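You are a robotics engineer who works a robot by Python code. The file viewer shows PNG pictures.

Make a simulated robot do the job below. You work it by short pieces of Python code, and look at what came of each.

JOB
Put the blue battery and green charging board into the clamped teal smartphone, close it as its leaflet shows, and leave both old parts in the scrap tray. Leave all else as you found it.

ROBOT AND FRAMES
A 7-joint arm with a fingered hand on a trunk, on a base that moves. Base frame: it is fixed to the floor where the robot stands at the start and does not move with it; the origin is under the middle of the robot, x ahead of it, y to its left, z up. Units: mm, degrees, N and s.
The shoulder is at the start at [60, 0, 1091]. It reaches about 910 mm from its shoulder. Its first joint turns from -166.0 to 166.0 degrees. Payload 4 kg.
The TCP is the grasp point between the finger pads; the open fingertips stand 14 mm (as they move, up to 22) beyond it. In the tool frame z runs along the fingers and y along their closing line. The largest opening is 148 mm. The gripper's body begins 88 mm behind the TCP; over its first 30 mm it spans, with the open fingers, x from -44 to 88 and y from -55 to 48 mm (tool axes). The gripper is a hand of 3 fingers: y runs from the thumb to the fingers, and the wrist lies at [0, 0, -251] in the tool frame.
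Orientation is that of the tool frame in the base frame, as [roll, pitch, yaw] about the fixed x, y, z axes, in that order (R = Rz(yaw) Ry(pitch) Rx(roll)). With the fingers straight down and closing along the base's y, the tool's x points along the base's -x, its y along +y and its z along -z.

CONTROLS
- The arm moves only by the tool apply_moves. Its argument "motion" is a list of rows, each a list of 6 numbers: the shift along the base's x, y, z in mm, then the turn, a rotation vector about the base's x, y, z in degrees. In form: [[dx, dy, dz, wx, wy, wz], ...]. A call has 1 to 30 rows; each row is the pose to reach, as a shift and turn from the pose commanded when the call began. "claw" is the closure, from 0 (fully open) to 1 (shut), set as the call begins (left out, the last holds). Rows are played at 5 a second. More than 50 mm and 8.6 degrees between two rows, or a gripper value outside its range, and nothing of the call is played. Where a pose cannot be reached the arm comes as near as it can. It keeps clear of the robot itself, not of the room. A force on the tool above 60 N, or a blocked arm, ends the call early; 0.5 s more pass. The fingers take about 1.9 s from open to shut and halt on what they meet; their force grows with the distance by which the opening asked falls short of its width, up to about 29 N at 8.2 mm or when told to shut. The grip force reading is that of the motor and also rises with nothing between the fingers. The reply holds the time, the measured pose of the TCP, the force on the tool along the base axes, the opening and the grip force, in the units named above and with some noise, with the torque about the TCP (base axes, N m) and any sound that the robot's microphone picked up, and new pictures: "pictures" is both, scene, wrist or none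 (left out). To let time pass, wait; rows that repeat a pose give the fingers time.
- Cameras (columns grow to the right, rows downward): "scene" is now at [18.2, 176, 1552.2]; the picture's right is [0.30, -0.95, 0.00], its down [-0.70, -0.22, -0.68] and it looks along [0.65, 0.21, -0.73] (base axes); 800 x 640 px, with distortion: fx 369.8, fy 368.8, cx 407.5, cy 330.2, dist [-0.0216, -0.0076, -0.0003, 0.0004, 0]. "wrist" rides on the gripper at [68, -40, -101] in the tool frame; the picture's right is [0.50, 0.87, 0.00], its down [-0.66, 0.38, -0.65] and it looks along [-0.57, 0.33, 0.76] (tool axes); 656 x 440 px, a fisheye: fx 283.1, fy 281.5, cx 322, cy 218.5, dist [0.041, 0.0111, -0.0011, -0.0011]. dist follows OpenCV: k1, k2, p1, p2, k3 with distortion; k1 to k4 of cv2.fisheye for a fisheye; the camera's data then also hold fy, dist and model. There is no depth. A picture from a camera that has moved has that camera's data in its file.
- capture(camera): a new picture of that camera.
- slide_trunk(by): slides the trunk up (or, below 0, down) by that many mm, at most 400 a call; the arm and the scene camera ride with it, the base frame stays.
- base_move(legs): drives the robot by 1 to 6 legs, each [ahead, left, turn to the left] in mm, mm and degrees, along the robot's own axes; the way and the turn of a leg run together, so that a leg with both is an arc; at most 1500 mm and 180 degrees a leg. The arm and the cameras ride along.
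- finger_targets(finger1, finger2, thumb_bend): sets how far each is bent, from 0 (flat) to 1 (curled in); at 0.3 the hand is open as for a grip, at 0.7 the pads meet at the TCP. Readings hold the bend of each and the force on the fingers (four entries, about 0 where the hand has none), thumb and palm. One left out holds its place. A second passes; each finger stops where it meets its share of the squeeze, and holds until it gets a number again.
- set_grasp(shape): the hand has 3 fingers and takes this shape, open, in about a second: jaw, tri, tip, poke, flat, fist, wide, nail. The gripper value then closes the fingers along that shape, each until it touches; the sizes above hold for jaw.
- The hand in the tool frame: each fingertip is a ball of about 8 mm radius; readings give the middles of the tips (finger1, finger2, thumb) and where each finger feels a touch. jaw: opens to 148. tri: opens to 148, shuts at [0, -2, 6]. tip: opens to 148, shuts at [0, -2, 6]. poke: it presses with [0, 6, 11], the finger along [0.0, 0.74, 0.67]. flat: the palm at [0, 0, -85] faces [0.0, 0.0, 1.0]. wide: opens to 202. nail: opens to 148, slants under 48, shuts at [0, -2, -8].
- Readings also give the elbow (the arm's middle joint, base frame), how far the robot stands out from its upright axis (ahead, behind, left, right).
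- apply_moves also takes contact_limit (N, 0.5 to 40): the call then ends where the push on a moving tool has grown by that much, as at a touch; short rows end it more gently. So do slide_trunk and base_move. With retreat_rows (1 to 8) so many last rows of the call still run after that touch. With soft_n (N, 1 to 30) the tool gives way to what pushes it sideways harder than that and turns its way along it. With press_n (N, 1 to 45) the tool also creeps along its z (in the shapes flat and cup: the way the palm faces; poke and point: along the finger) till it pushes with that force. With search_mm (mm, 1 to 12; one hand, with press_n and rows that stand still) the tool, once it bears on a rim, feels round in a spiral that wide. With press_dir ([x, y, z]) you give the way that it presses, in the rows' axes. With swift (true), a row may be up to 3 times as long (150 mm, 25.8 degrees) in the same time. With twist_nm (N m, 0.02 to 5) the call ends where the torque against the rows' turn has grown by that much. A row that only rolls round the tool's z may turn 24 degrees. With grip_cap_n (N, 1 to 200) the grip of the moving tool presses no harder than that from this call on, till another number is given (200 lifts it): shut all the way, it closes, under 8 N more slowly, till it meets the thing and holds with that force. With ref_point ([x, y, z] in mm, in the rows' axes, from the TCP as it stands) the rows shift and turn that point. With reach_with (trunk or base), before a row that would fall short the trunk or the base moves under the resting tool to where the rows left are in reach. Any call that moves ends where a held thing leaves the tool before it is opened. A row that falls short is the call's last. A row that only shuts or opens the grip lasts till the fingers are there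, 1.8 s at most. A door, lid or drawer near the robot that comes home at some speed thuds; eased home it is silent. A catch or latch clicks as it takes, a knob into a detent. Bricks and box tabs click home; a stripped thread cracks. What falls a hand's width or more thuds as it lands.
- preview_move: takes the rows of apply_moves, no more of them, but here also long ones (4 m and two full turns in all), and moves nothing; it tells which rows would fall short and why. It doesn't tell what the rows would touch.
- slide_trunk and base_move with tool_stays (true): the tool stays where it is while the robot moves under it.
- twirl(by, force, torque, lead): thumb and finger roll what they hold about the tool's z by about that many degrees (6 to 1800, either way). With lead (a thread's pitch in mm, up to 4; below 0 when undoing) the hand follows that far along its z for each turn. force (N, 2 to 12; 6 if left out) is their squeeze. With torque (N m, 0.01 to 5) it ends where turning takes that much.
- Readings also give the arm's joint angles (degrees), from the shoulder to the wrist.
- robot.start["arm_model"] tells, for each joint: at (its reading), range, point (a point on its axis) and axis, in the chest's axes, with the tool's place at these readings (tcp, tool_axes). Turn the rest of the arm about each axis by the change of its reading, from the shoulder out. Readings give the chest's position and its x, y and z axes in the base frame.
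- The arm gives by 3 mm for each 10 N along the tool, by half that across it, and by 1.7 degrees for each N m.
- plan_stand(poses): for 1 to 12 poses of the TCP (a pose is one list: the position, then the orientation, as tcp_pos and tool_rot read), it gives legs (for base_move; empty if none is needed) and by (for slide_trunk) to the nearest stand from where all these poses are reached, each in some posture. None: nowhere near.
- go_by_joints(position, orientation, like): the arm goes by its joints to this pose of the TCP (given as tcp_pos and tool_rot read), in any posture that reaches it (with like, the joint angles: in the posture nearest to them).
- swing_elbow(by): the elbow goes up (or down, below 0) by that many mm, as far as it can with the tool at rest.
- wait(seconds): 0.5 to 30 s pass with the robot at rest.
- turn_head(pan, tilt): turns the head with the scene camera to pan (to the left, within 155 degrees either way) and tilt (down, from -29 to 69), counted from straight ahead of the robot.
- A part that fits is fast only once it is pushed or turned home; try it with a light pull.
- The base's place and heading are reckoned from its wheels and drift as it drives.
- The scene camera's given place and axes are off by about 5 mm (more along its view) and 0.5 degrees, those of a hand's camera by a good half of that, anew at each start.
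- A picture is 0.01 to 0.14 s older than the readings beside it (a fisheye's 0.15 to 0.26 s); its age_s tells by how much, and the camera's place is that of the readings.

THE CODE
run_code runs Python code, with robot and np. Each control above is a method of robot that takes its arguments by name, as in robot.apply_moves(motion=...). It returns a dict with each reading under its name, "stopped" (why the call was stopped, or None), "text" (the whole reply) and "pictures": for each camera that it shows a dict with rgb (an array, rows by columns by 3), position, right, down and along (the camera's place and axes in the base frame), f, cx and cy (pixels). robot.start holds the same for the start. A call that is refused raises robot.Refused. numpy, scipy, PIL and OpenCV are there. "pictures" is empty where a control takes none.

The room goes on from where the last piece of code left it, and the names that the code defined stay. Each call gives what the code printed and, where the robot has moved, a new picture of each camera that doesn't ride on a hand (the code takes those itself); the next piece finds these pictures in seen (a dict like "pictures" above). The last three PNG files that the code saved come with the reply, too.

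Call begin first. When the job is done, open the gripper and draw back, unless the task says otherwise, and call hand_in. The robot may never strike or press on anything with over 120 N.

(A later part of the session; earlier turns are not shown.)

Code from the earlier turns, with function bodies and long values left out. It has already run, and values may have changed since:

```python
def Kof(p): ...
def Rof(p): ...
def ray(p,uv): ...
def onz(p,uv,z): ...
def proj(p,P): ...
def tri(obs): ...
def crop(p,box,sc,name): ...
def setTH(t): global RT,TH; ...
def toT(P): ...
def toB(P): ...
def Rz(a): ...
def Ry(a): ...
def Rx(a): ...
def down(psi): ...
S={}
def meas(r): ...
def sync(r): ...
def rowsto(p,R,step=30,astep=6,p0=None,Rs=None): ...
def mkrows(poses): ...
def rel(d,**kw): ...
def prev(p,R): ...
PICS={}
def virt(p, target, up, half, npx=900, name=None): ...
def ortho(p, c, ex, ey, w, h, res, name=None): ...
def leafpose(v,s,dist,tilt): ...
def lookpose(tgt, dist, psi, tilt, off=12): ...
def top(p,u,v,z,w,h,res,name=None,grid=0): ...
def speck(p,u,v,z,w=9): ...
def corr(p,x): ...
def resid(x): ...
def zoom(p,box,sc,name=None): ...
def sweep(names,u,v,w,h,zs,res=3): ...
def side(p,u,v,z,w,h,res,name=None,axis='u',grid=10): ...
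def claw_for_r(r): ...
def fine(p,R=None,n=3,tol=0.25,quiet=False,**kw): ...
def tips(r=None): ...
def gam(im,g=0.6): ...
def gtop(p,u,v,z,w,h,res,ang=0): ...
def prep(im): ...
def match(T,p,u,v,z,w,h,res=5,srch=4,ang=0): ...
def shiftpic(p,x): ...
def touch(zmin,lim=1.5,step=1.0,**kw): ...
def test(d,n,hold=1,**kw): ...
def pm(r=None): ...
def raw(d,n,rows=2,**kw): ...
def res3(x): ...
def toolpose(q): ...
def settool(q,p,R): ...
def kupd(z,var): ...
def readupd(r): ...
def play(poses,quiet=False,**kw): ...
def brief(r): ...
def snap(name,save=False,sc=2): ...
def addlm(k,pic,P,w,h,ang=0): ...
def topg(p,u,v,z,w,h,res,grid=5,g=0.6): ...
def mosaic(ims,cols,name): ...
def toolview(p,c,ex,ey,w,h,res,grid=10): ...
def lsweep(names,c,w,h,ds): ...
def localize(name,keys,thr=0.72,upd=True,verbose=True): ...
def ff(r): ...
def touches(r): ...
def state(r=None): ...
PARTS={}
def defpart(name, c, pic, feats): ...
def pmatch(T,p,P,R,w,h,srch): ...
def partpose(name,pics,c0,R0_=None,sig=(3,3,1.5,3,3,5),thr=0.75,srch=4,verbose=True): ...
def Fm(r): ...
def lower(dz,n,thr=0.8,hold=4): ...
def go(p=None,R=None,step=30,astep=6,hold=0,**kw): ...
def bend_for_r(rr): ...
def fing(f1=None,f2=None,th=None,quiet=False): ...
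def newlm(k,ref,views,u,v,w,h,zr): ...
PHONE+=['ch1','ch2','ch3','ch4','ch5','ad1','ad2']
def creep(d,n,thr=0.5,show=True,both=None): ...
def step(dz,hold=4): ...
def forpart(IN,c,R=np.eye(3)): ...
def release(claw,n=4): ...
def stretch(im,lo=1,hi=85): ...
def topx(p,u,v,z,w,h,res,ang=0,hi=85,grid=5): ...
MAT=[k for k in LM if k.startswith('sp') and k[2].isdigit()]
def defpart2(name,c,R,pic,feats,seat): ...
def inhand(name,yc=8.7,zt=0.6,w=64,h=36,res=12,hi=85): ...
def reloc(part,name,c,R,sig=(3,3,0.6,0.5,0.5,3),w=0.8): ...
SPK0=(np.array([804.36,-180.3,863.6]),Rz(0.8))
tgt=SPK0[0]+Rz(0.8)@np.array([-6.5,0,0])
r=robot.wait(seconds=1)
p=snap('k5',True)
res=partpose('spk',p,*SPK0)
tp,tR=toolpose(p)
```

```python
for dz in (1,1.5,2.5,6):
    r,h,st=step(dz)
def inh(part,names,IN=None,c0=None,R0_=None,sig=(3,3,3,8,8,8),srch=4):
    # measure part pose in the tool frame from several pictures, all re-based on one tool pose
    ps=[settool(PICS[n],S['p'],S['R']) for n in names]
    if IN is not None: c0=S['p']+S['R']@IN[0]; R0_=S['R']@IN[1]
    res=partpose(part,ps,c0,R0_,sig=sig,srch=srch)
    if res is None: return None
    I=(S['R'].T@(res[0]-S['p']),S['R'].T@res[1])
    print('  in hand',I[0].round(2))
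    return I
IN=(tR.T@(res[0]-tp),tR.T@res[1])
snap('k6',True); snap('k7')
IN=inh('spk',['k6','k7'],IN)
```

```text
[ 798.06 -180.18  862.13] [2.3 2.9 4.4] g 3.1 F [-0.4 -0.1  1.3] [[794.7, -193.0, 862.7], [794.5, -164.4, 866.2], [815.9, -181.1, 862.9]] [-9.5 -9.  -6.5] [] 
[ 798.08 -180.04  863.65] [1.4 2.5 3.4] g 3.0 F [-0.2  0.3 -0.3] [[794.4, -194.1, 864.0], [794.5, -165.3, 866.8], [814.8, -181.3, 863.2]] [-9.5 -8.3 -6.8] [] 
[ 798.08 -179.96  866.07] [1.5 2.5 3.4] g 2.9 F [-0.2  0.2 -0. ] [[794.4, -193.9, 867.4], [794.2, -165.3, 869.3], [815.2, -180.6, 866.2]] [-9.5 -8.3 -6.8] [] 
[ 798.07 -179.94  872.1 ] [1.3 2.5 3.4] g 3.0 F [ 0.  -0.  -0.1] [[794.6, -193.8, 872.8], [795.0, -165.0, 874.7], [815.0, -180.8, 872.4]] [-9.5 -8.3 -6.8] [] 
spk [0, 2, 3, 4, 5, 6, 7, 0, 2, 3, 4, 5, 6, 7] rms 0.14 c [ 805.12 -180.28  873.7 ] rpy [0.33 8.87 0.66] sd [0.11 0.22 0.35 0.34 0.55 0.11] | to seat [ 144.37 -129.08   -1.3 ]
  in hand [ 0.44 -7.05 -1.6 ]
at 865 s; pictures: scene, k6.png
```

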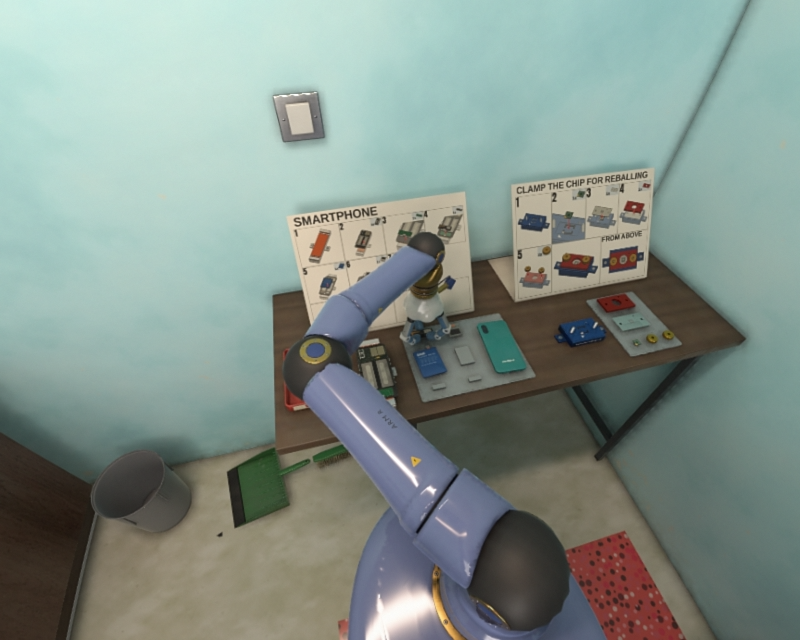

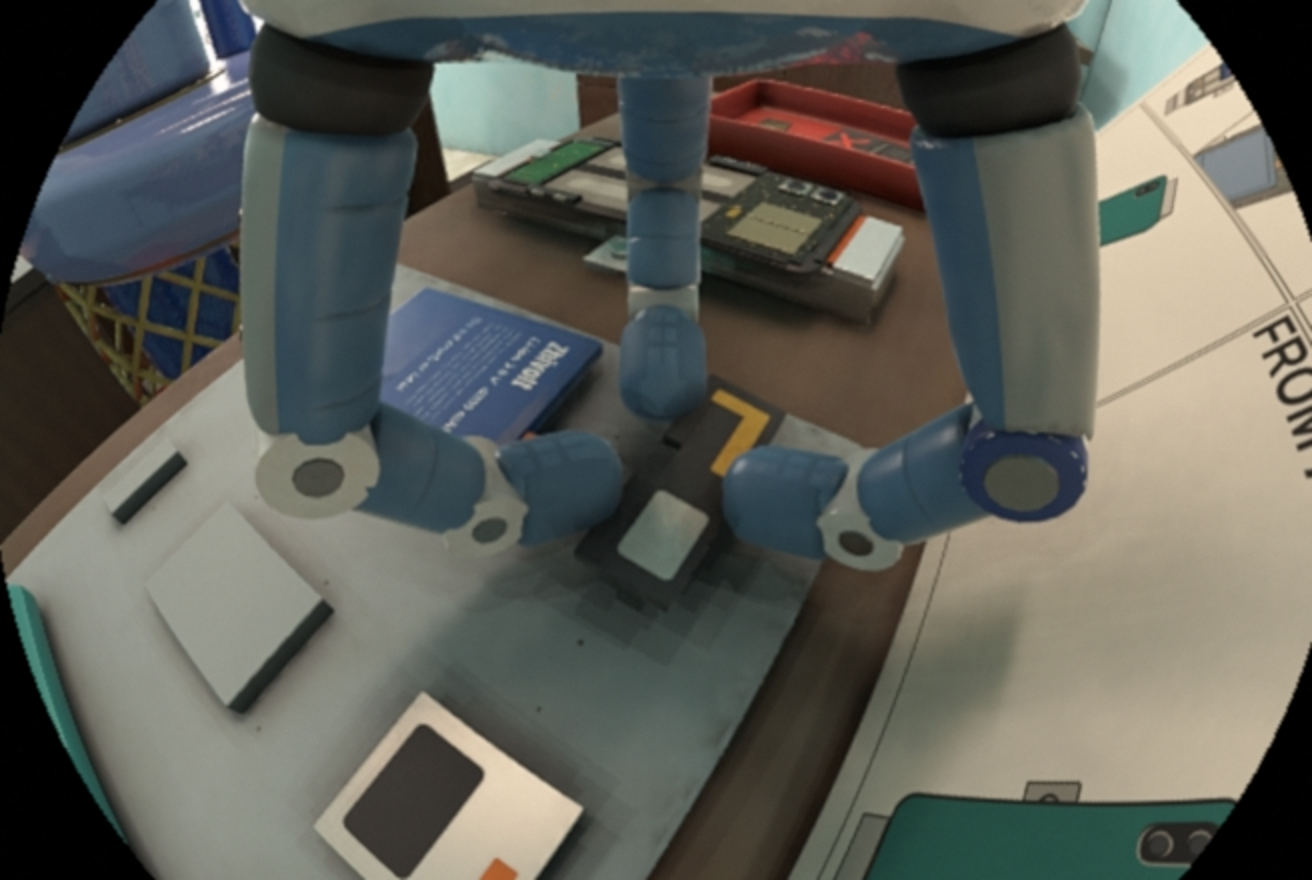

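```python
SEAT_SPK=np.array([660.75,-51.2,875.0])
r=rel([0,0,14],step=5)
pt,Rt=forpart(IN,[740,-140,890]); r=go(pt,Rt,step=10,astep=2)
pt,Rt=forpart(IN,SEAT_SPK+[0,0,14]); r=go(pt,Rt,step=10,astep=2,hold=2)
print(r['joint angles'])
snap('k8',True); localize('k8',PHONE); snap('k9'); localize('k9',PHONE)
IN=inh('spk',['k8','k9'],IN)
```

```text
est [ 798.1 -179.8  886.1] read [ 798.5 -178.4  886.1] rpy [-0.4  0.1 91.1] F [0.1 0.4 0.2] gap 23.1 grip 3.2 ff [2.6, 3.0, 3.6] | stop: -
est [ 733.5 -139.6  887.6] read [ 734.7 -139.4  888.9] rpy [-8.9  0.4 90.4] F [ 0.3 -0.1 -0.7] gap 23.0 grip 2.8 ff [2.6, 2.7, 3.6] | stop: -
est [653.7 -50.9 885.6] read [652.9 -51.  883.9] rpy [-8.7  0.4 90.4] F [-0.2  0.6  0.3] gap 23.2 grip 3.1 ff [2.4, 2.8, 3.7] | stop: -
[-75.3, 80.9, -93.6, 128.5, 87.4, 81.6, 126.7]
loc k8 15 rms 0.16 dx [ 1.84  0.55 -0.26 -0.03  0.01  0.01] tool [652.85 -50.95 885.26] [-8.58  0.49 90.24] est [653.68 -50.87 885.59]
loc k9 15 rms 0.14 dx [ 1.85  0.55 -0.14 -0.05  0.    0.01] tool [652.87 -50.97 885.26] [-8.58  0.51 90.23] est [653.08 -50.92 885.39]
spk [0, 2, 3, 4, 5, 6, 7, 0, 2, 3, 4, 5, 6, 7] rms 0.14 c [659.46 -51.48 887.66] rpy [ 1.46  2.2  -0.81] sd [0.06 0.22 0.37 0.37 0.56 0.08] | to seat [-1.29 -0.28 12.66]
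  in hand [ 0.58 -6.74 -1.32]
at 872 s; pictures: scene, k8.png
```

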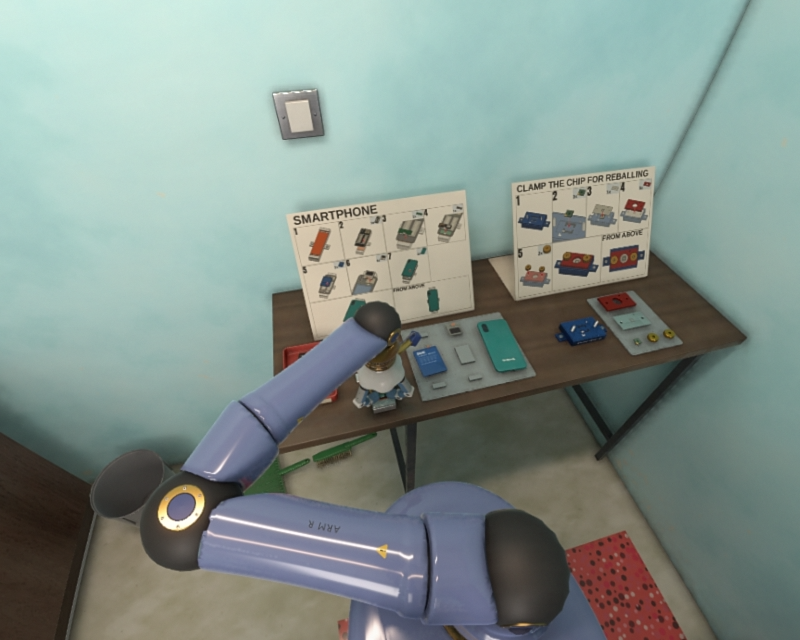

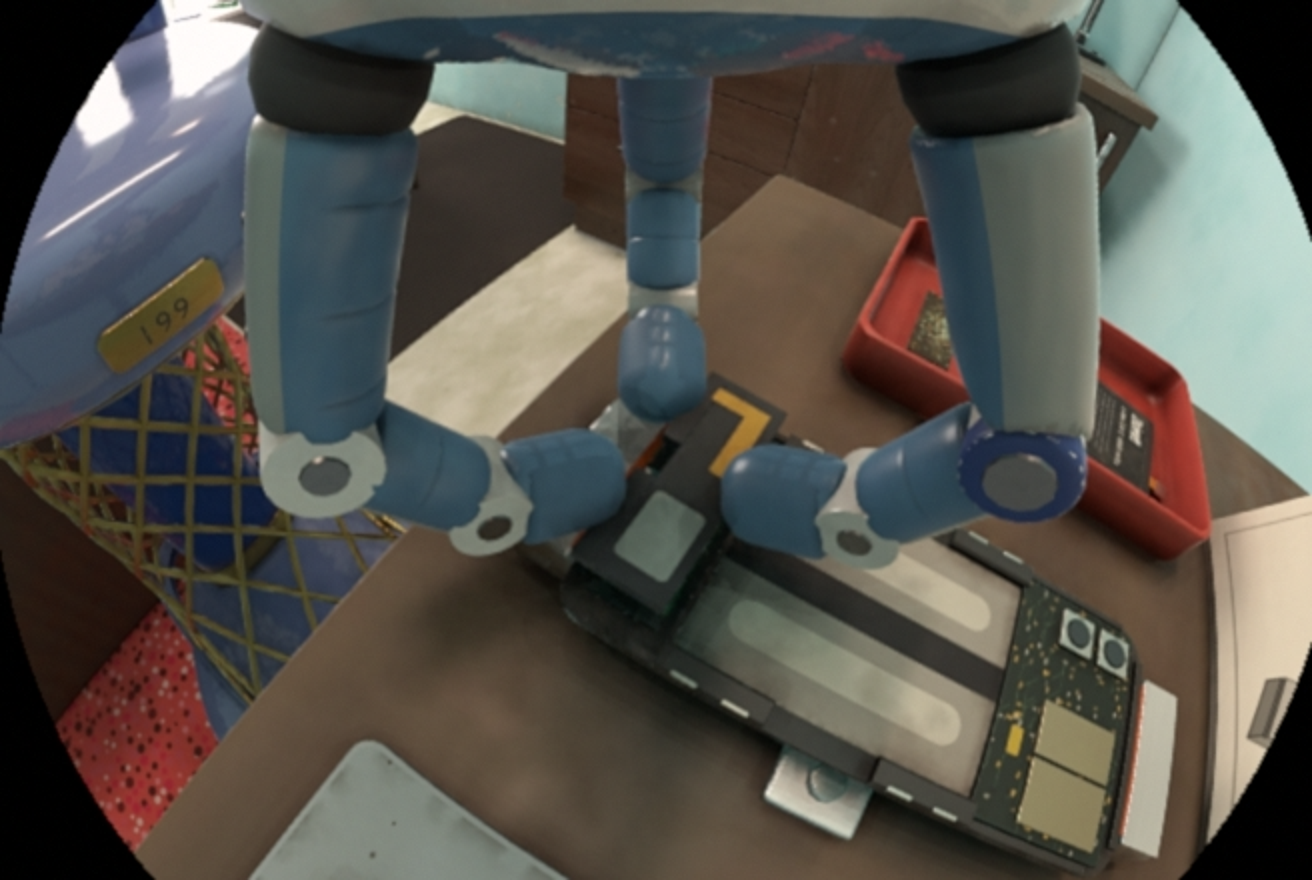

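```python
pt,Rt=forpart(IN,SEAT_SPK+[0,0,3.5]); r=go(pt,Rt,step=4,astep=1,hold=2)
snap('k10',True); localize('k10',PHONE); snap('k11'); localize('k11',PHONE)
IN=inh('spk',['k10','k11'],IN)
state()
```

```text
est [654.4 -50.9 875.9] read [655.4 -51.7 875.3] rpy [-11.1   1.6  91.1] F [ 0.2 -0.3 -0.5] gap 23.2 grip 3.3 ff [2.5, 2.8, 3.6] | stop: -
loc k10 15 rms 0.17 dx [ 1.9  -0.54  0.73  0.    0.02 -0.04] tool [654.66 -50.61 875.56] [-11.15   1.58  91.07] est [654.42 -50.86 875.88]
loc k11 15 rms 0.16 dx [ 1.91 -0.53  0.78 -0.01  0.03 -0.03] tool [654.65 -50.63 875.6 ] [-11.15   1.6   91.07] est [654.5  -50.79 875.79]
spk [0, 2, 3, 4, 5, 6, 7, 0, 2, 3, 4, 5, 6, 7] rms 0.08 c [660.89 -51.03 878.14] rpy [ 0.61 -0.44  0.03] sd [0.05 0.2  0.35 0.34 0.53 0.08] | to seat [0.14 0.17 3.14]
  in hand [ 0.46 -6.69 -1.11]
 tips [[643.3, -65.8, 883.3], [643.2, -36.2, 881.9], [674.7, -50.5, 886.7]] 
 touch [[650.6, -64.0, 879.9], [650.2, -36.7, 878.3], [670.9, -49.4, 879.5]] tool tips [[15.0, 9.9, -9.2], [-14.6, 9.6, -8.6], [0.4, -21.9, -6.8]]
at 875 s; pictures: scene, k10.png
```

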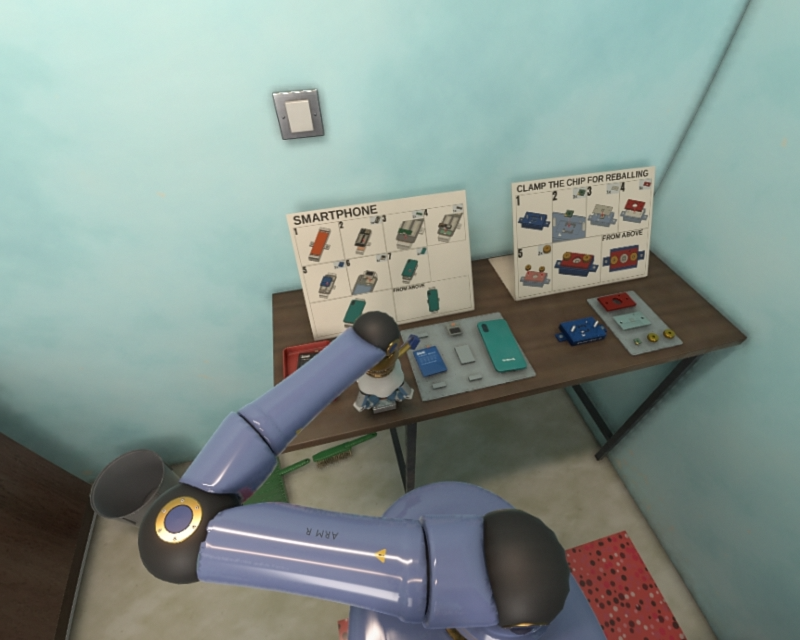

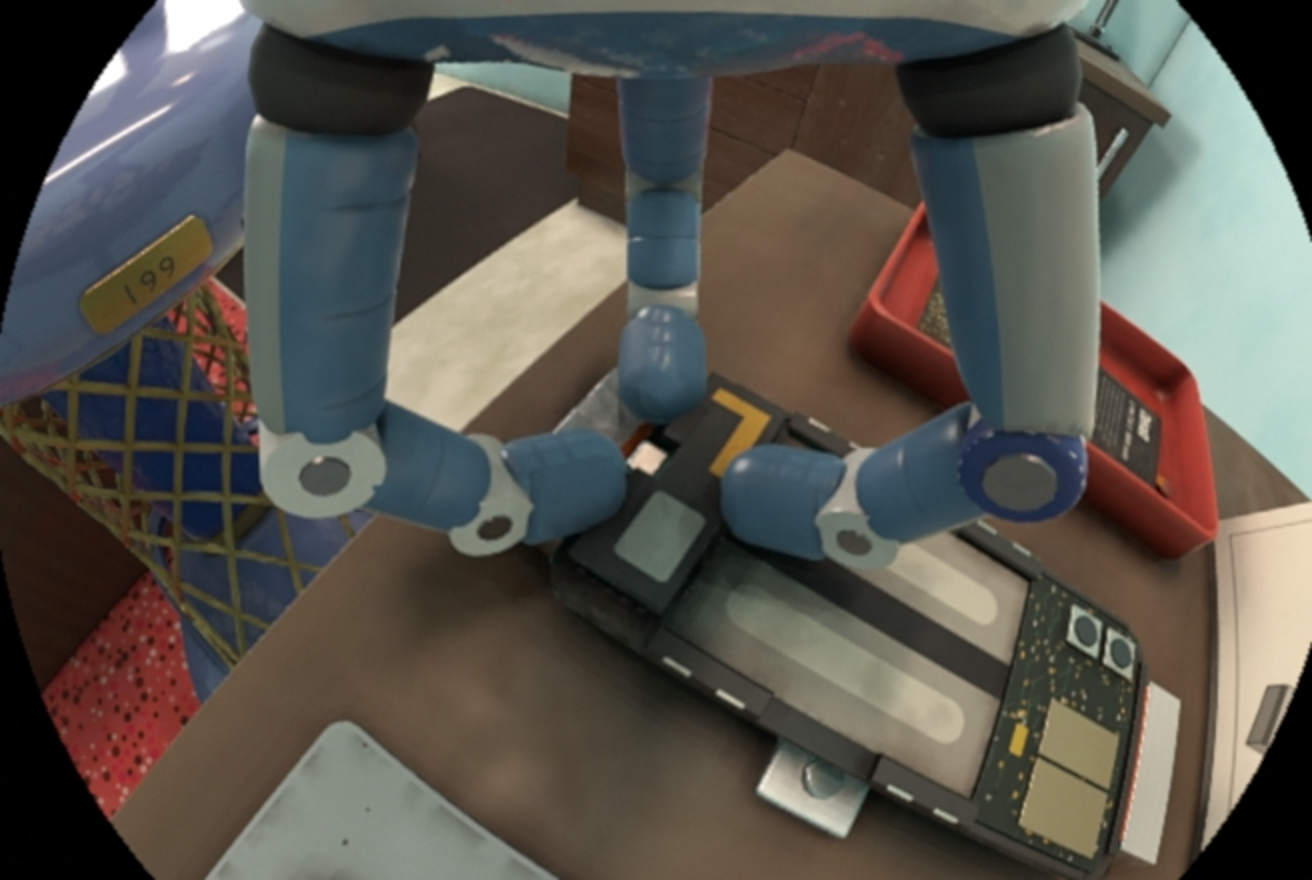

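```python
r=rel([-0.1,-0.15,-1.0],hold=1)
for i in range(7):
    r,h,st=step(-0.5)
    if Fm(r)[2]>2.0 or h: break
snap('k12',True); localize('k12',PHONE)
res=partpose('spk',PICS['k12'],SEAT_SPK)
```

```text
est [654.4 -50.9 874.7] read [655.4 -51.5 875.2] rpy [-11.1   1.6  91.1] F [-0.6  0.1  0.6] gap 23.2 grip 3.3 ff [2.6, 2.8, 3.6] | stop: -
[654.46 -50.88 874.28] [2.5 2.7 3.6] g 3.1 F [-0.5  0.2 -0. ] [[650.5, -64.9, 877.7], [650.7, -37.3, 877.1], [671.5, -49.7, 877.4]] [-9.2 -8.6 -6.8] [] 
[654.46 -50.88 873.78] [2.5 2.8 3.6] g 3.0 F [-0.1 -0.4 -0.3] [[650.0, -64.3, 877.2], [651.3, -37.1, 876.6], [671.7, -49.4, 877.1]] [-9.2 -8.6 -6.8] [] 
[654.46 -50.88 873.28] [2.5 2.9 3.7] g 3.3 F [ 0.5  0.3 -0.3] [[649.7, -63.9, 876.9], [649.8, -37.5, 876.2], [670.4, -49.1, 876.2]] [-9.2 -8.6 -6.8] [] 
[654.47 -50.82 872.76] [2.4 3.3 3.7] g 2.8 F [-0.3  0.  -0.2] [[649.9, -64.1, 876.7], [650.1, -36.4, 875.9], [670.8, -49.8, 875.8]] [-9.2 -8.6 -6.8] [] 
[654.47 -50.82 872.26] [2.5 3.2 3.6] g 3.3 F [-0.  -0.  -0.1] [[649.8, -65.2, 875.8], [649.8, -37.0, 874.8], [670.8, -49.4, 875.4]] [-9.2 -8.6 -6.8] [] 
[654.47 -50.82 871.76] [2.5 3.2 3.6] g 3.0 F [-0.4  0.2  0.4] [[650.7, -64.9, 875.1], [649.6, -36.4, 874.8], [671.5, -49.9, 875.2]] [-9.2 -8.6 -6.8] [] 
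[654.48 -50.74 871.26] [2.4 5.3 3.8] g 3.0 F [-0.4  0.3  2. ] [[649.4, -64.8, 874.5], [647.9, -36.6, 872.6], [671.2, -50.1, 874.9]] [-9.2 -9.9 -6.8] [] 
loc k12 15 rms 0.18 dx [ 1.83 -0.62  0.39 -0.03  0.02  0.03] tool [654.55 -50.02 872.56] [-11.05   1.59  91.08] est [654.48 -50.74 871.26]
spk [0, 2, 3, 4, 5, 6, 7] rms 0.11 c [660.98 -50.42 875.2 ] rpy [1.35 0.64 0.15] sd [0.06 0.27 0.48 0.49 0.76 0.11] | to seat [0.23 0.78 0.2 ]
at 882 s; pictures: scene, k12.png
```

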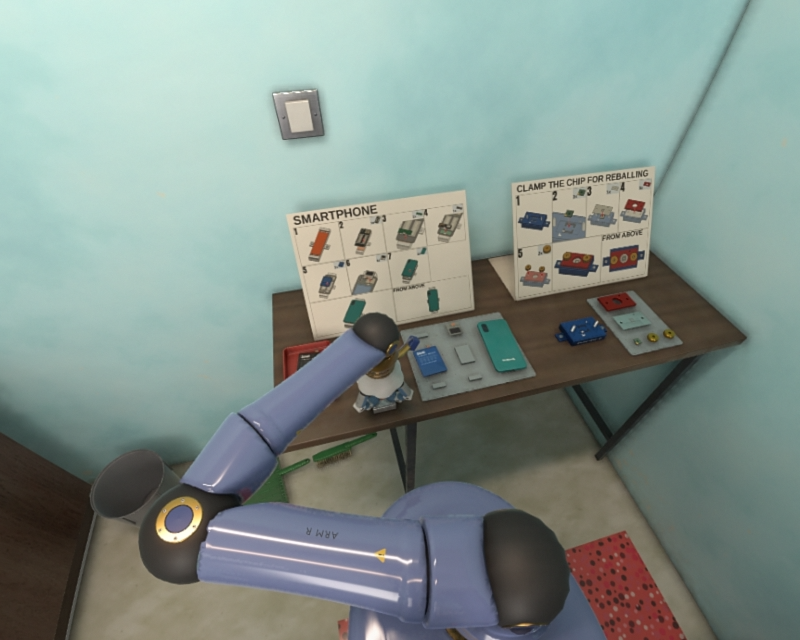

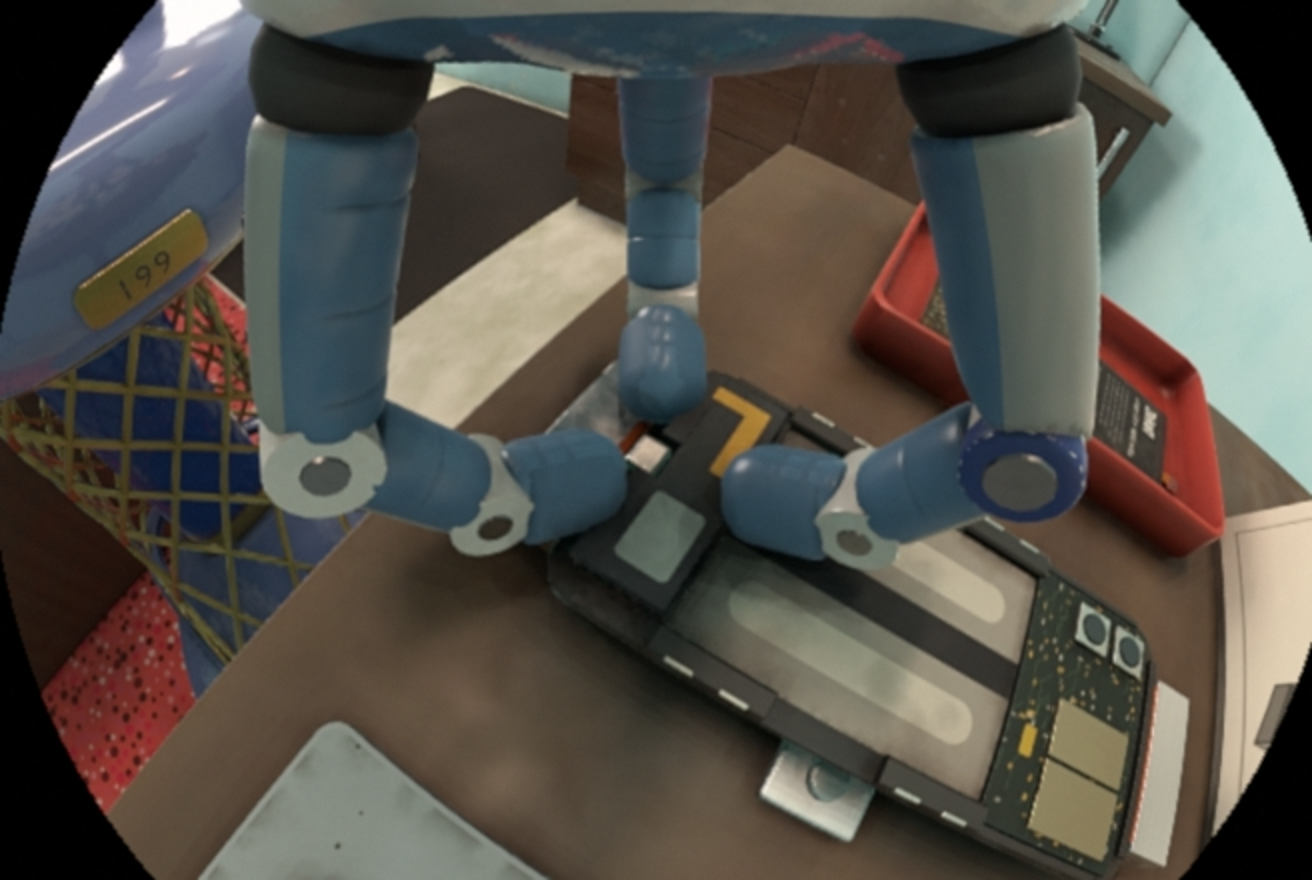

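```python
print(S['p'])
r,h,st=step(0.6)
r=rel([-0.15,-0.65,0],hold=2)
for i in range(3):
    r,h,st=step(-0.4)
    if Fm(r)[2]>2.5 or h: break
snap('k13',False); localize('k13',PHONE)
res=partpose('spk',PICS['k13'],SEAT_SPK)
```

```text
[654.5  -50.52 871.58]
[654.51 -50.48 872.19] [2.1 4.4 3.8] g 2.8 F [ 0.1 -0.4  1.4] [[650.0, -65.0, 874.9], [650.2, -36.5, 874.7], [671.4, -49.4, 875.7]] [-9.2 -9.9 -6.8] [] 
est [654.4 -51.1 872.2] read [655.7 -51.2 872.7] rpy [-11.1   1.5  91.1] F [0.2 0.3 0.4] gap 22.9 grip 3.0 ff [2.4, 3.8, 3.7] | stop: -
[654.41 -51.13 871.82] [2.3 3.7 3.7] g 3.3 F [-0.5  0.2  0.9] [[650.5, -65.4, 874.4], [649.5, -37.2, 874.0], [670.5, -49.0, 875.0]] [-9.2 -9.9 -6.8] [] 
[654.47 -51.13 871.43] [2.8 5.1 3.9] g 3.2 F [-0.1  0.1  2.3] [[650.3, -65.1, 874.2], [648.7, -37.6, 873.9], [671.5, -51.2, 874.7]] [-9.2 -9.9 -6.8] [] 
[654.47 -51.13 871.03] [2.9 5.2 3.9] g 3.2 F [-0.1  0.   2.4] [[650.4, -64.6, 873.3], [648.3, -37.2, 873.4], [670.9, -50.7, 874.3]] [-9.2 -9.9 -6.8] [] 
loc k13 15 rms 0.17 dx [ 1.28  1.01  0.49  0.    0.04 -0.  ] tool [654.12 -50.55 872.17] [-11.08   1.56  91.1 ] est [654.47 -51.13 871.03]
spk [0, 2, 3, 4, 5, 6, 7] rms 0.1 c [660.56 -50.92 874.84] rpy [1.46 0.76 0.13] sd [0.06 0.26 0.47 0.49 0.76 0.11] | to seat [-0.19  0.28 -0.16]
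at 887 s; pictures: scene
```

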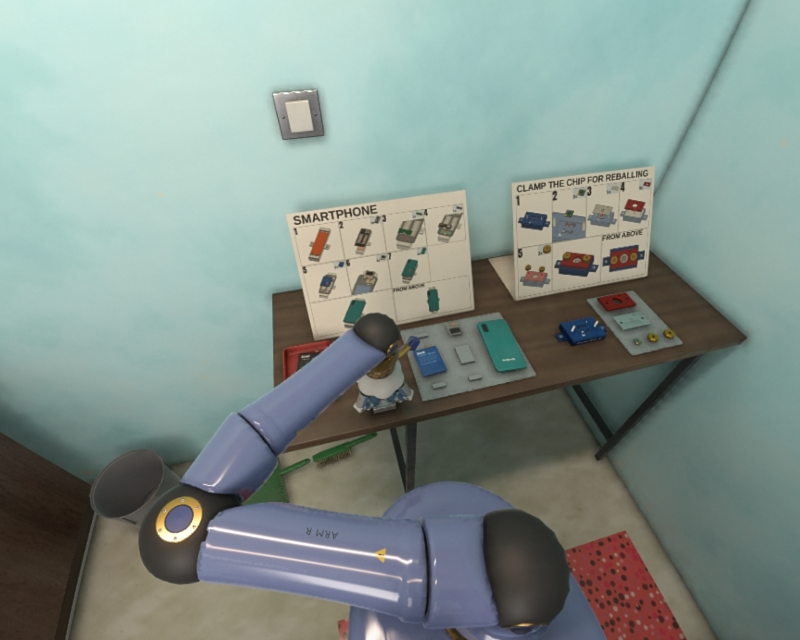

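```python
r,h,st=step(0.7)
r=release(claw_for_r(25))
r=rel([0,0,10],step=4)
r=go([654,-51.2,890],down(-270),step=8,astep=3,claw=claw_for_r(30),hold=2)
snap('k14',True); localize('k14',PHONE)
res=partpose('spk',PICS['k14'],SEAT_SPK)
res=partpose('spk',PICS['k14'],SEAT_SPK,sig=(3,3,0.3,3,3,5))
mosaic([topg(PICS['k14'],660,-51,875,90,50,10,g=0.6),topg(PICS['o3'],660,-51,875,90,50,10,g=0.6)],1,'t.png')
```

```text
[654.37 -50.96 872.  ] [3.  5.2 3.9] g 2.6 F [-0.3  0.1  2.6] [[650.0, -64.7, 874.6], [648.4, -36.7, 874.0], [670.6, -50.8, 875.0]] [-9.2 -9.9 -6.8] [] 
est [654.4 -51.  872. ] read [654.2 -51.2 873.7] rpy [-11.2   1.3  91.1] F [-0.5  0.2  7.1] gap 34.3 grip 0.0 ff [0.0, 6.8, 0.1] | stop: -
 tips [[640.0, -72.6, 879.9], [640.6, -29.6, 876.6], [677.9, -49.7, 884.8]] 
 touch [None, [646.4, -32.4, 869.7], None] tool tips [[21.6, 13.1, -10.0], [-21.5, 12.1, -7.7], [-0.5, -25.6, -8.0]]
est [654.5 -51.  881.9] read [656.4 -50.8 881.1] rpy [-11.1   1.7  91.1] F [-0.4 -0.   0. ] gap 35.4 grip 0.0 ff [0.1, 0.0, 0.0] | stop: -
est [654.1 -51.2 889.9] read [654.9 -52.  889.2] rpy [ 0.2  0.3 90. ] F [0.2 0.3 0. ] gap 42.1 grip 0.1 ff [0.1, 0.0, 0.0] | stop: -
loc k14 16 rms 0.24 dx [ 0.87  0.31 -0.1  -0.02  0.06 -0.03] tool [654.39 -51.3  889.8 ] [ 0.18  0.31 90.04] est [654.05 -51.25 889.94]
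spk [0, 1, 2, 3, 4, 5, 6, 7] rms 0.1 c [660.64 -51.33 874.55] rpy [ 0.3  -0.65 -0.27] sd [0.15 0.3  0.54 0.49 0.75 0.16] | to seat [-0.11 -0.13 -0.45]
spk [0, 1, 2, 3, 4, 5, 6, 7] rms 0.11 c [660.72 -51.5  874.87] rpy [ 0.05 -0.72 -0.2 ] sd [0.09 0.17 0.29 0.32 0.73 0.13] | to seat [-0.03 -0.3  -0.13]
at 897 s; pictures: scene, k14.png, t.png
```

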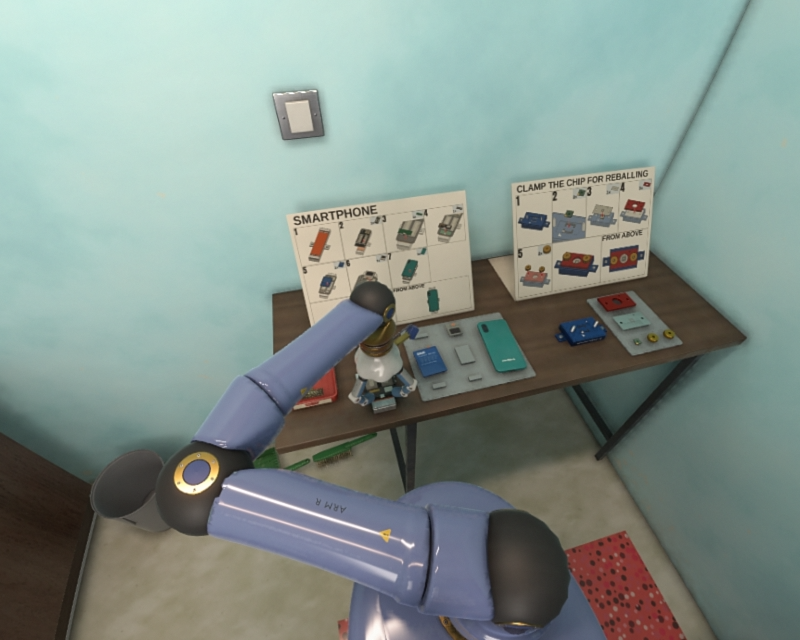

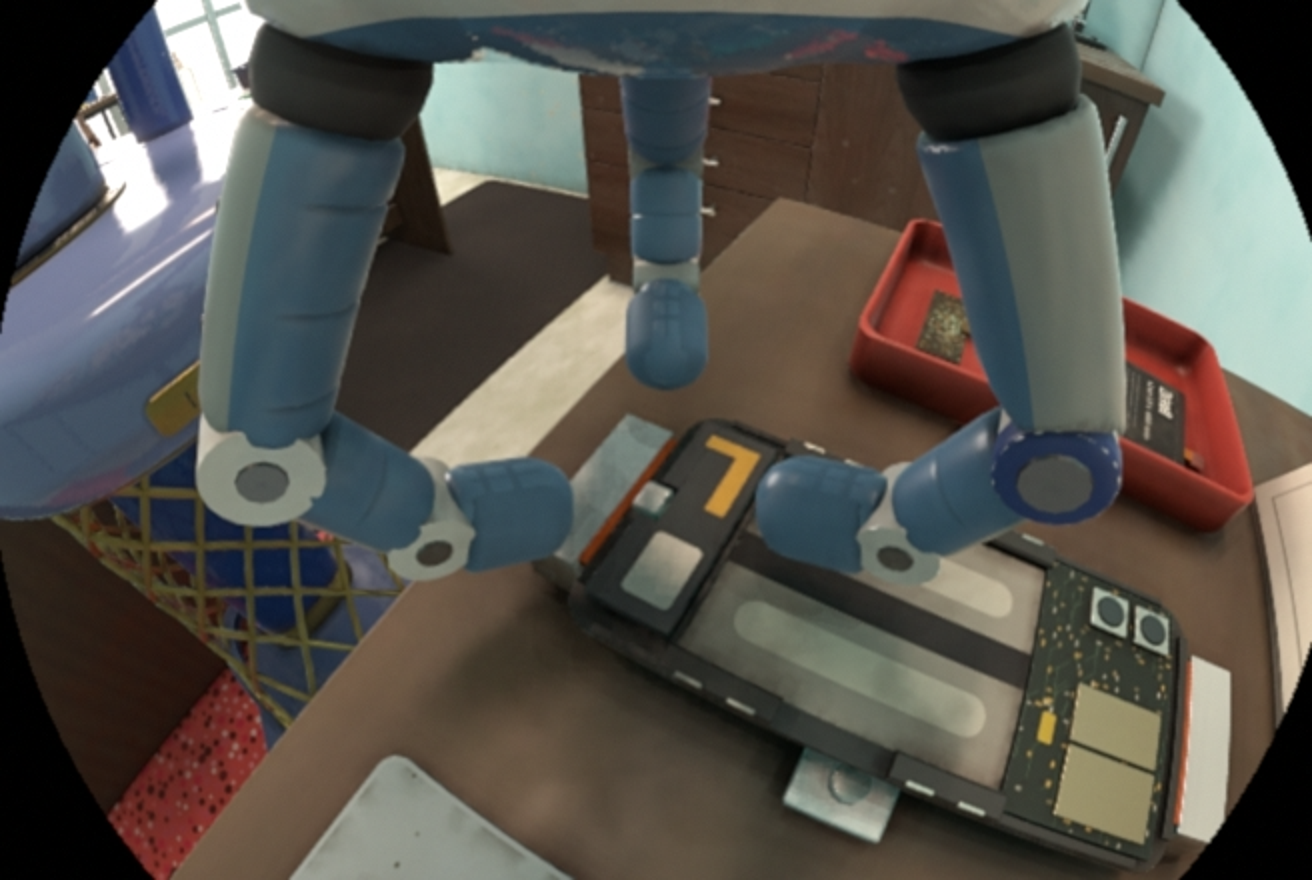

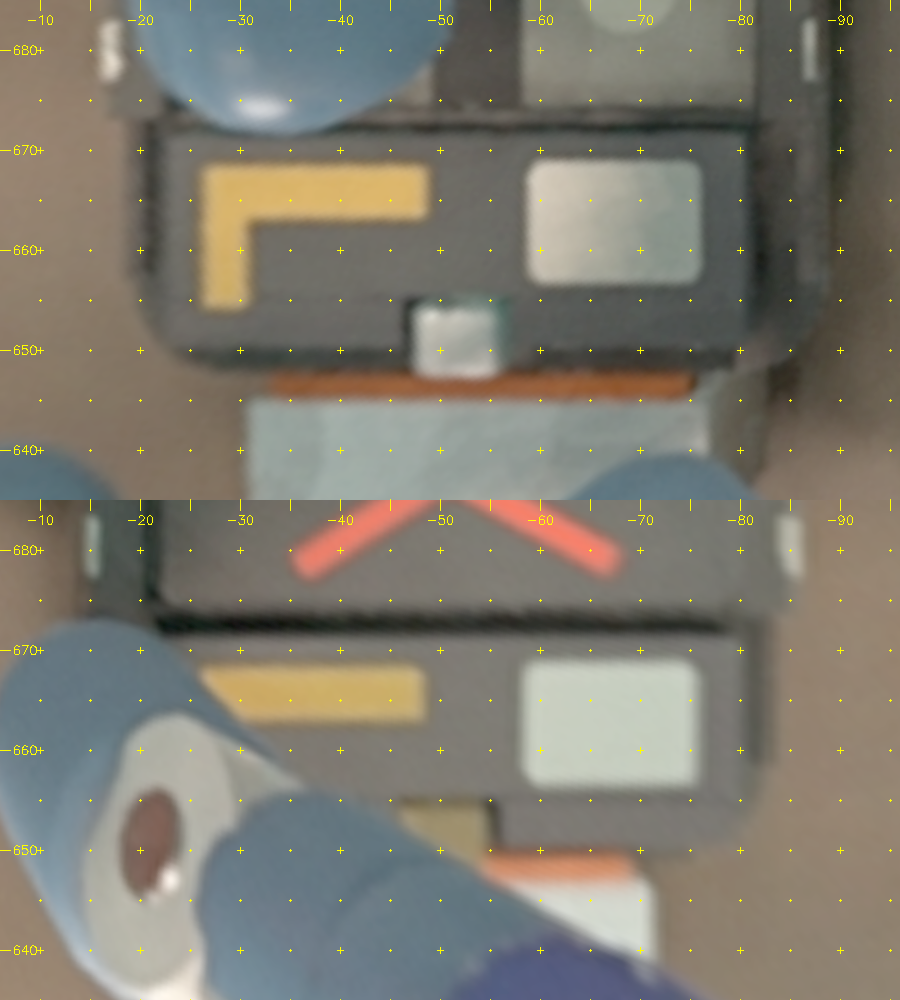

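```python
r=go([659.8,-51.2,880],down(-270),claw=claw_for_r(11),step=5,hold=6); state(r)
r=go([659.8,-51.2,876.5],step=3,hold=1)
def press(dz,n,fmax,stop_on_sound=True):
    H=[]
    for i in range(n):
        r,h,st=step(-dz); H+=h
        if Fm(r)[2]>fmax or st or (h and stop_on_sound): break
    return r,H
r,H=press(0.6,12,10)
```

```text
est [659.8 -51.2 880. ] read [660.5 -51.6 880.1] rpy [-0.2  0.2 90.1] F [ 0.1 -0.1 -0. ] gap 5.8 grip 0.1 ff [0.0, 0.0, 0.1] | stop: -
 tips [[654.4, -61.2, 888.3], [654.8, -41.8, 888.2], [671.0, -51.0, 887.8]] 
 touch None tool tips [[10.0, 5.4, -8.3], [-9.4, 5.0, -8.2], [-0.2, -11.2, -7.8]]
est [659.8 -51.1 876.5] read [660.6 -49.8 876.6] rpy [-0.2  0.2 90.1] F [-0.4  0.5  0.4] gap 5.8 grip 0.1 ff [0.0, 0.0, 0.0] | stop: -
[659.9  -51.16 875.85] [0.1 0.  0.1] g 0.1 F [-0.3 -0.4  0.2] None [-8.3 -8.2 -7.8] [] 
[659.9  -51.16 875.25] [0.2 0.  0. ] g 0.0 F [ 0.1 -0.2  0.4] None [-8.3 -8.2 -7.8] [] 
[659.9  -51.16 874.65] [0.2 0.  0.1] g 0.1 F [-0.   0.2  0. ] None [-8.3 -8.2 -7.8] [] 
[659.9  -51.16 874.05] [0.2 0.  0. ] g 0.1 F [-0.1 -0.1  0.4] None [-8.3 -8.2 -7.8] [] 
[659.96 -51.23 873.45] [0.5 0.7 1.4] g 0.0 F [0.5 0.9 2.8] [[655.2, -60.4, 874.6], [654.4, -42.3, 875.0], [671.3, -51.3, 874.3]] [-7.8 -8.4 -7.8] ['heard: snap']
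at 904 s; pictures: scene
```

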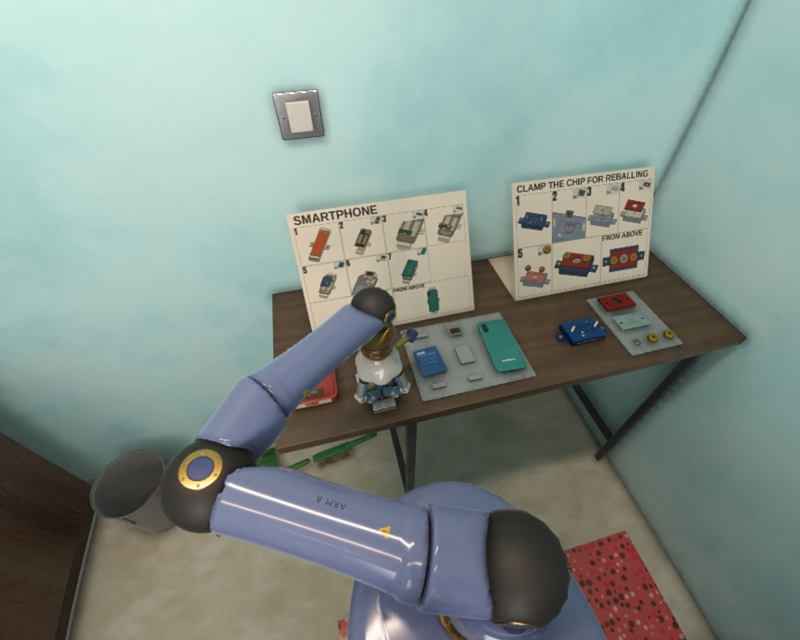

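```python
r,H=press(0.6,5,6.5,False)
r=rel([0,0,10],step=4)
r=go([654,-51.2,890],down(-270),step=8,astep=3,claw=claw_for_r(32),hold=4)
snap('k15',False); localize('k15',PHONE)
res=partpose('spk',PICS['k15'],SEAT_SPK,sig=(3,3,0.3,3,3,5))
# look at the new battery
r=go([715,-179,915],down(-200),step=20,astep=7,hold=2)
snap('q0',True); localize('q0',MAT,thr=0.65)
```

```text
[659.91 -51.21 872.85] [1.  1.8 1.3] g 0.0 F [0.  0.1 3.8] [[654.1, -60.6, 874.1], [654.9, -41.6, 873.1], [670.5, -50.2, 873.1]] [-7.7 -7.9 -7.8] [] 
[659.91 -51.21 872.25] [2.1 2.2 1.8] g 0.1 F [ 0.7 -0.2  6.2] [[653.9, -61.1, 873.1], [655.1, -41.8, 874.0], [670.2, -50.1, 872.7]] [-7.7 -7.9 -7.8] [] 
[659.91 -51.21 871.65] [1.8 1.7 3.4] g 0.3 F [0.2 0.2 6.7] [[654.1, -59.6, 871.4], [653.5, -41.7, 871.7], [668.1, -52.2, 872.0]] [-8.1 -7.5 -7.8] [] 
est [659.9 -51.2 881.8] read [659.6 -51.4 883.1] rpy [-0.2  0.2 90.1] F [0.6 0.1 0.3] gap 5.9 grip 0.0 ff [0.1, 0.0, 0.0] | stop: -
est [654.  -51.2 890. ] read [653.6 -51.8 890.5] rpy [-0.2  0.2 90.1] F [ 0.1 -0.2  0.1] gap 49.0 grip 0.1 ff [0.0, 0.0, 0.0] | stop: -
loc k15 16 rms 0.2 dx [ 1.06 -0.31 -0.03 -0.06  0.06 -0.12] tool [654.21 -50.99 890.74] [-0.25  0.17 90.04] est [653.97 -51.24 890.04]
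spk [0, 1, 2, 3, 4, 5, 6, 7] rms 0.12 c [660.71 -51.16 874.89] rpy [-0.14 -0.6  -0.2 ] sd [0.09 0.17 0.29 0.32 0.76 0.13] | to seat [-0.04  0.04 -0.11]
est [ 714.8 -178.7  913.5] read [ 714.6 -178.4  912. ] rpy [ -0.4  -0.1 160. ] F [0.6 0.1 0. ] gap 49.0 grip 0.0 ff [0.1, 0.0, 0.0] | stop: -
loc q0 7 rms 0.28 dx [ 0.23 -0.72 -0.15 -0.02 -0.04  0.01] tool [ 713.97 -179.2   913.29] [ -0.25  -0.06 159.84] est [ 714.77 -178.68  913.46]
at 913 s; pictures: scene, q0.png
```

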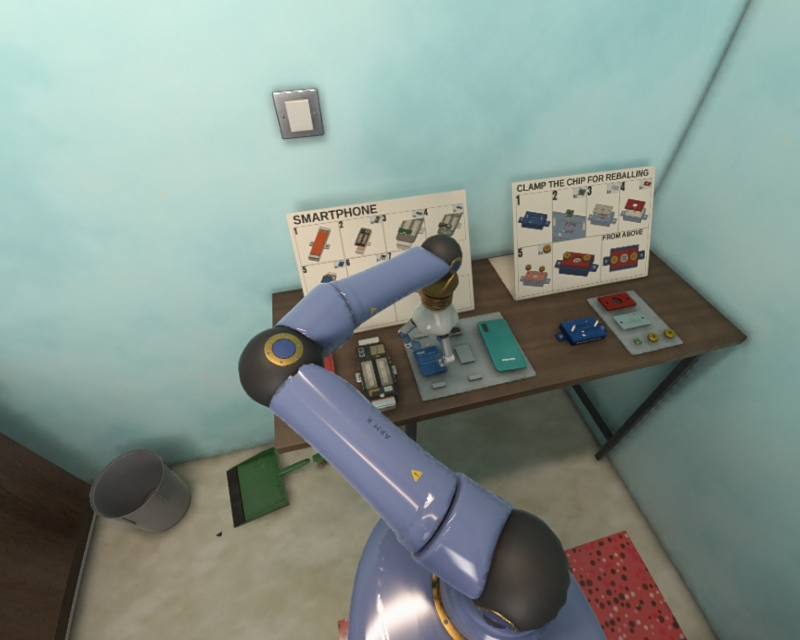

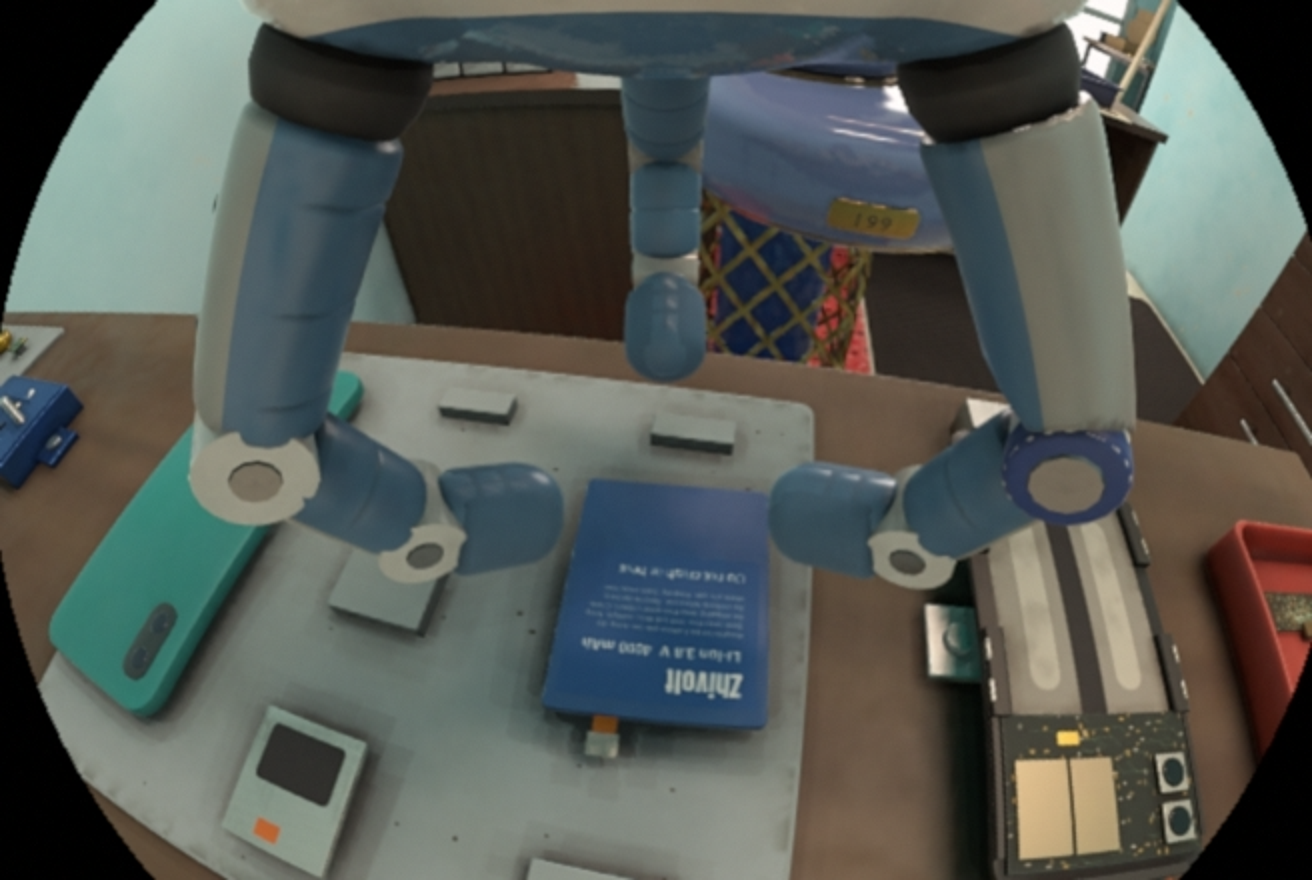

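```python
r=go([722,-179,912],down(-120),step=20,astep=7,hold=2)
snap('q1',False); localize('q1',MAT,thr=0.65)
r=go([745,-179,905],down(-30),step=20,astep=7,hold=2)
snap('q2',True); localize('q2',MAT,thr=0.65)
print(sweep(['q0','q1','q2'],742,-178,40,25,np.arange(861,869,0.1)))
zb=sweep(['q0','q1','q2'],742,-178,40,25,np.arange(861,869,0.1))[0]
mosaic([topg(PICS[n],727,-179,zb,80,100,7,g=0.7) for n in ('q0','q1','q2')],3,'t.png')
print([(f[0],f[1],f[2]) for f in PARTS['oldbatt']['f']],PARTS['oldbatt']['c'])
```

```text
est [ 723.2 -179.6  912.7] read [ 724.4 -180.2  913.5] rpy [   0.1    0.2 -120. ] F [0.4 0.1 0. ] gap 49.0 grip 0.1 ff [0.0, 0.1, 0.1] | stop: -
loc q1 9 rms 0.69 dx [ 0.03 -0.21 -0.35 -0.   -0.01 -0.12] tool [ 722.59 -180.51  913.  ] [   0.1     0.31 -120.16] est [ 723.16 -179.56  912.74]
est [ 744.7 -178.4  904.8] read [ 744.5 -177.8  904.7] rpy [  0.2  -0.4 -29.8] F [ 0.3 -0.6 -0.3] gap 49.0 grip 0.0 ff [0.1, 0.0, 0.0] | stop: -
loc q2 8 rms 0.19 dx [-0.25 -0.09 -0.27 -0.06 -0.09  0.01] tool [ 745.25 -178.54  904.69] [  0.19  -0.48 -29.88] est [ 744.74 -178.36  904.84]
(np.float64(864.6000000000008), np.float64(0.95))
[(array([27. , 12.6,  0. ]), 24, 10), (array([ 18.5, -11.2,   0. ]), 24, 8), (array([-23.6,   0.7,   0. ]), 20, 14), (array([-4.9, 11.4,  0. ]), 20, 7), (array([-4.9, -6.6,  0. ]), 18, 7), (array([-16.4,  13.4,   0. ]), 10, 8), (array([-16.4, -11.6,   0. ]), 10, 8), (array([-31.4,  13.4,   0. ]), 10, 8), (array([-31.4, -12.6,   0. ]), 10, 8)] [711.4  -51.4  875.06]
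at 920 s; pictures: scene, q2.png, t.png
```

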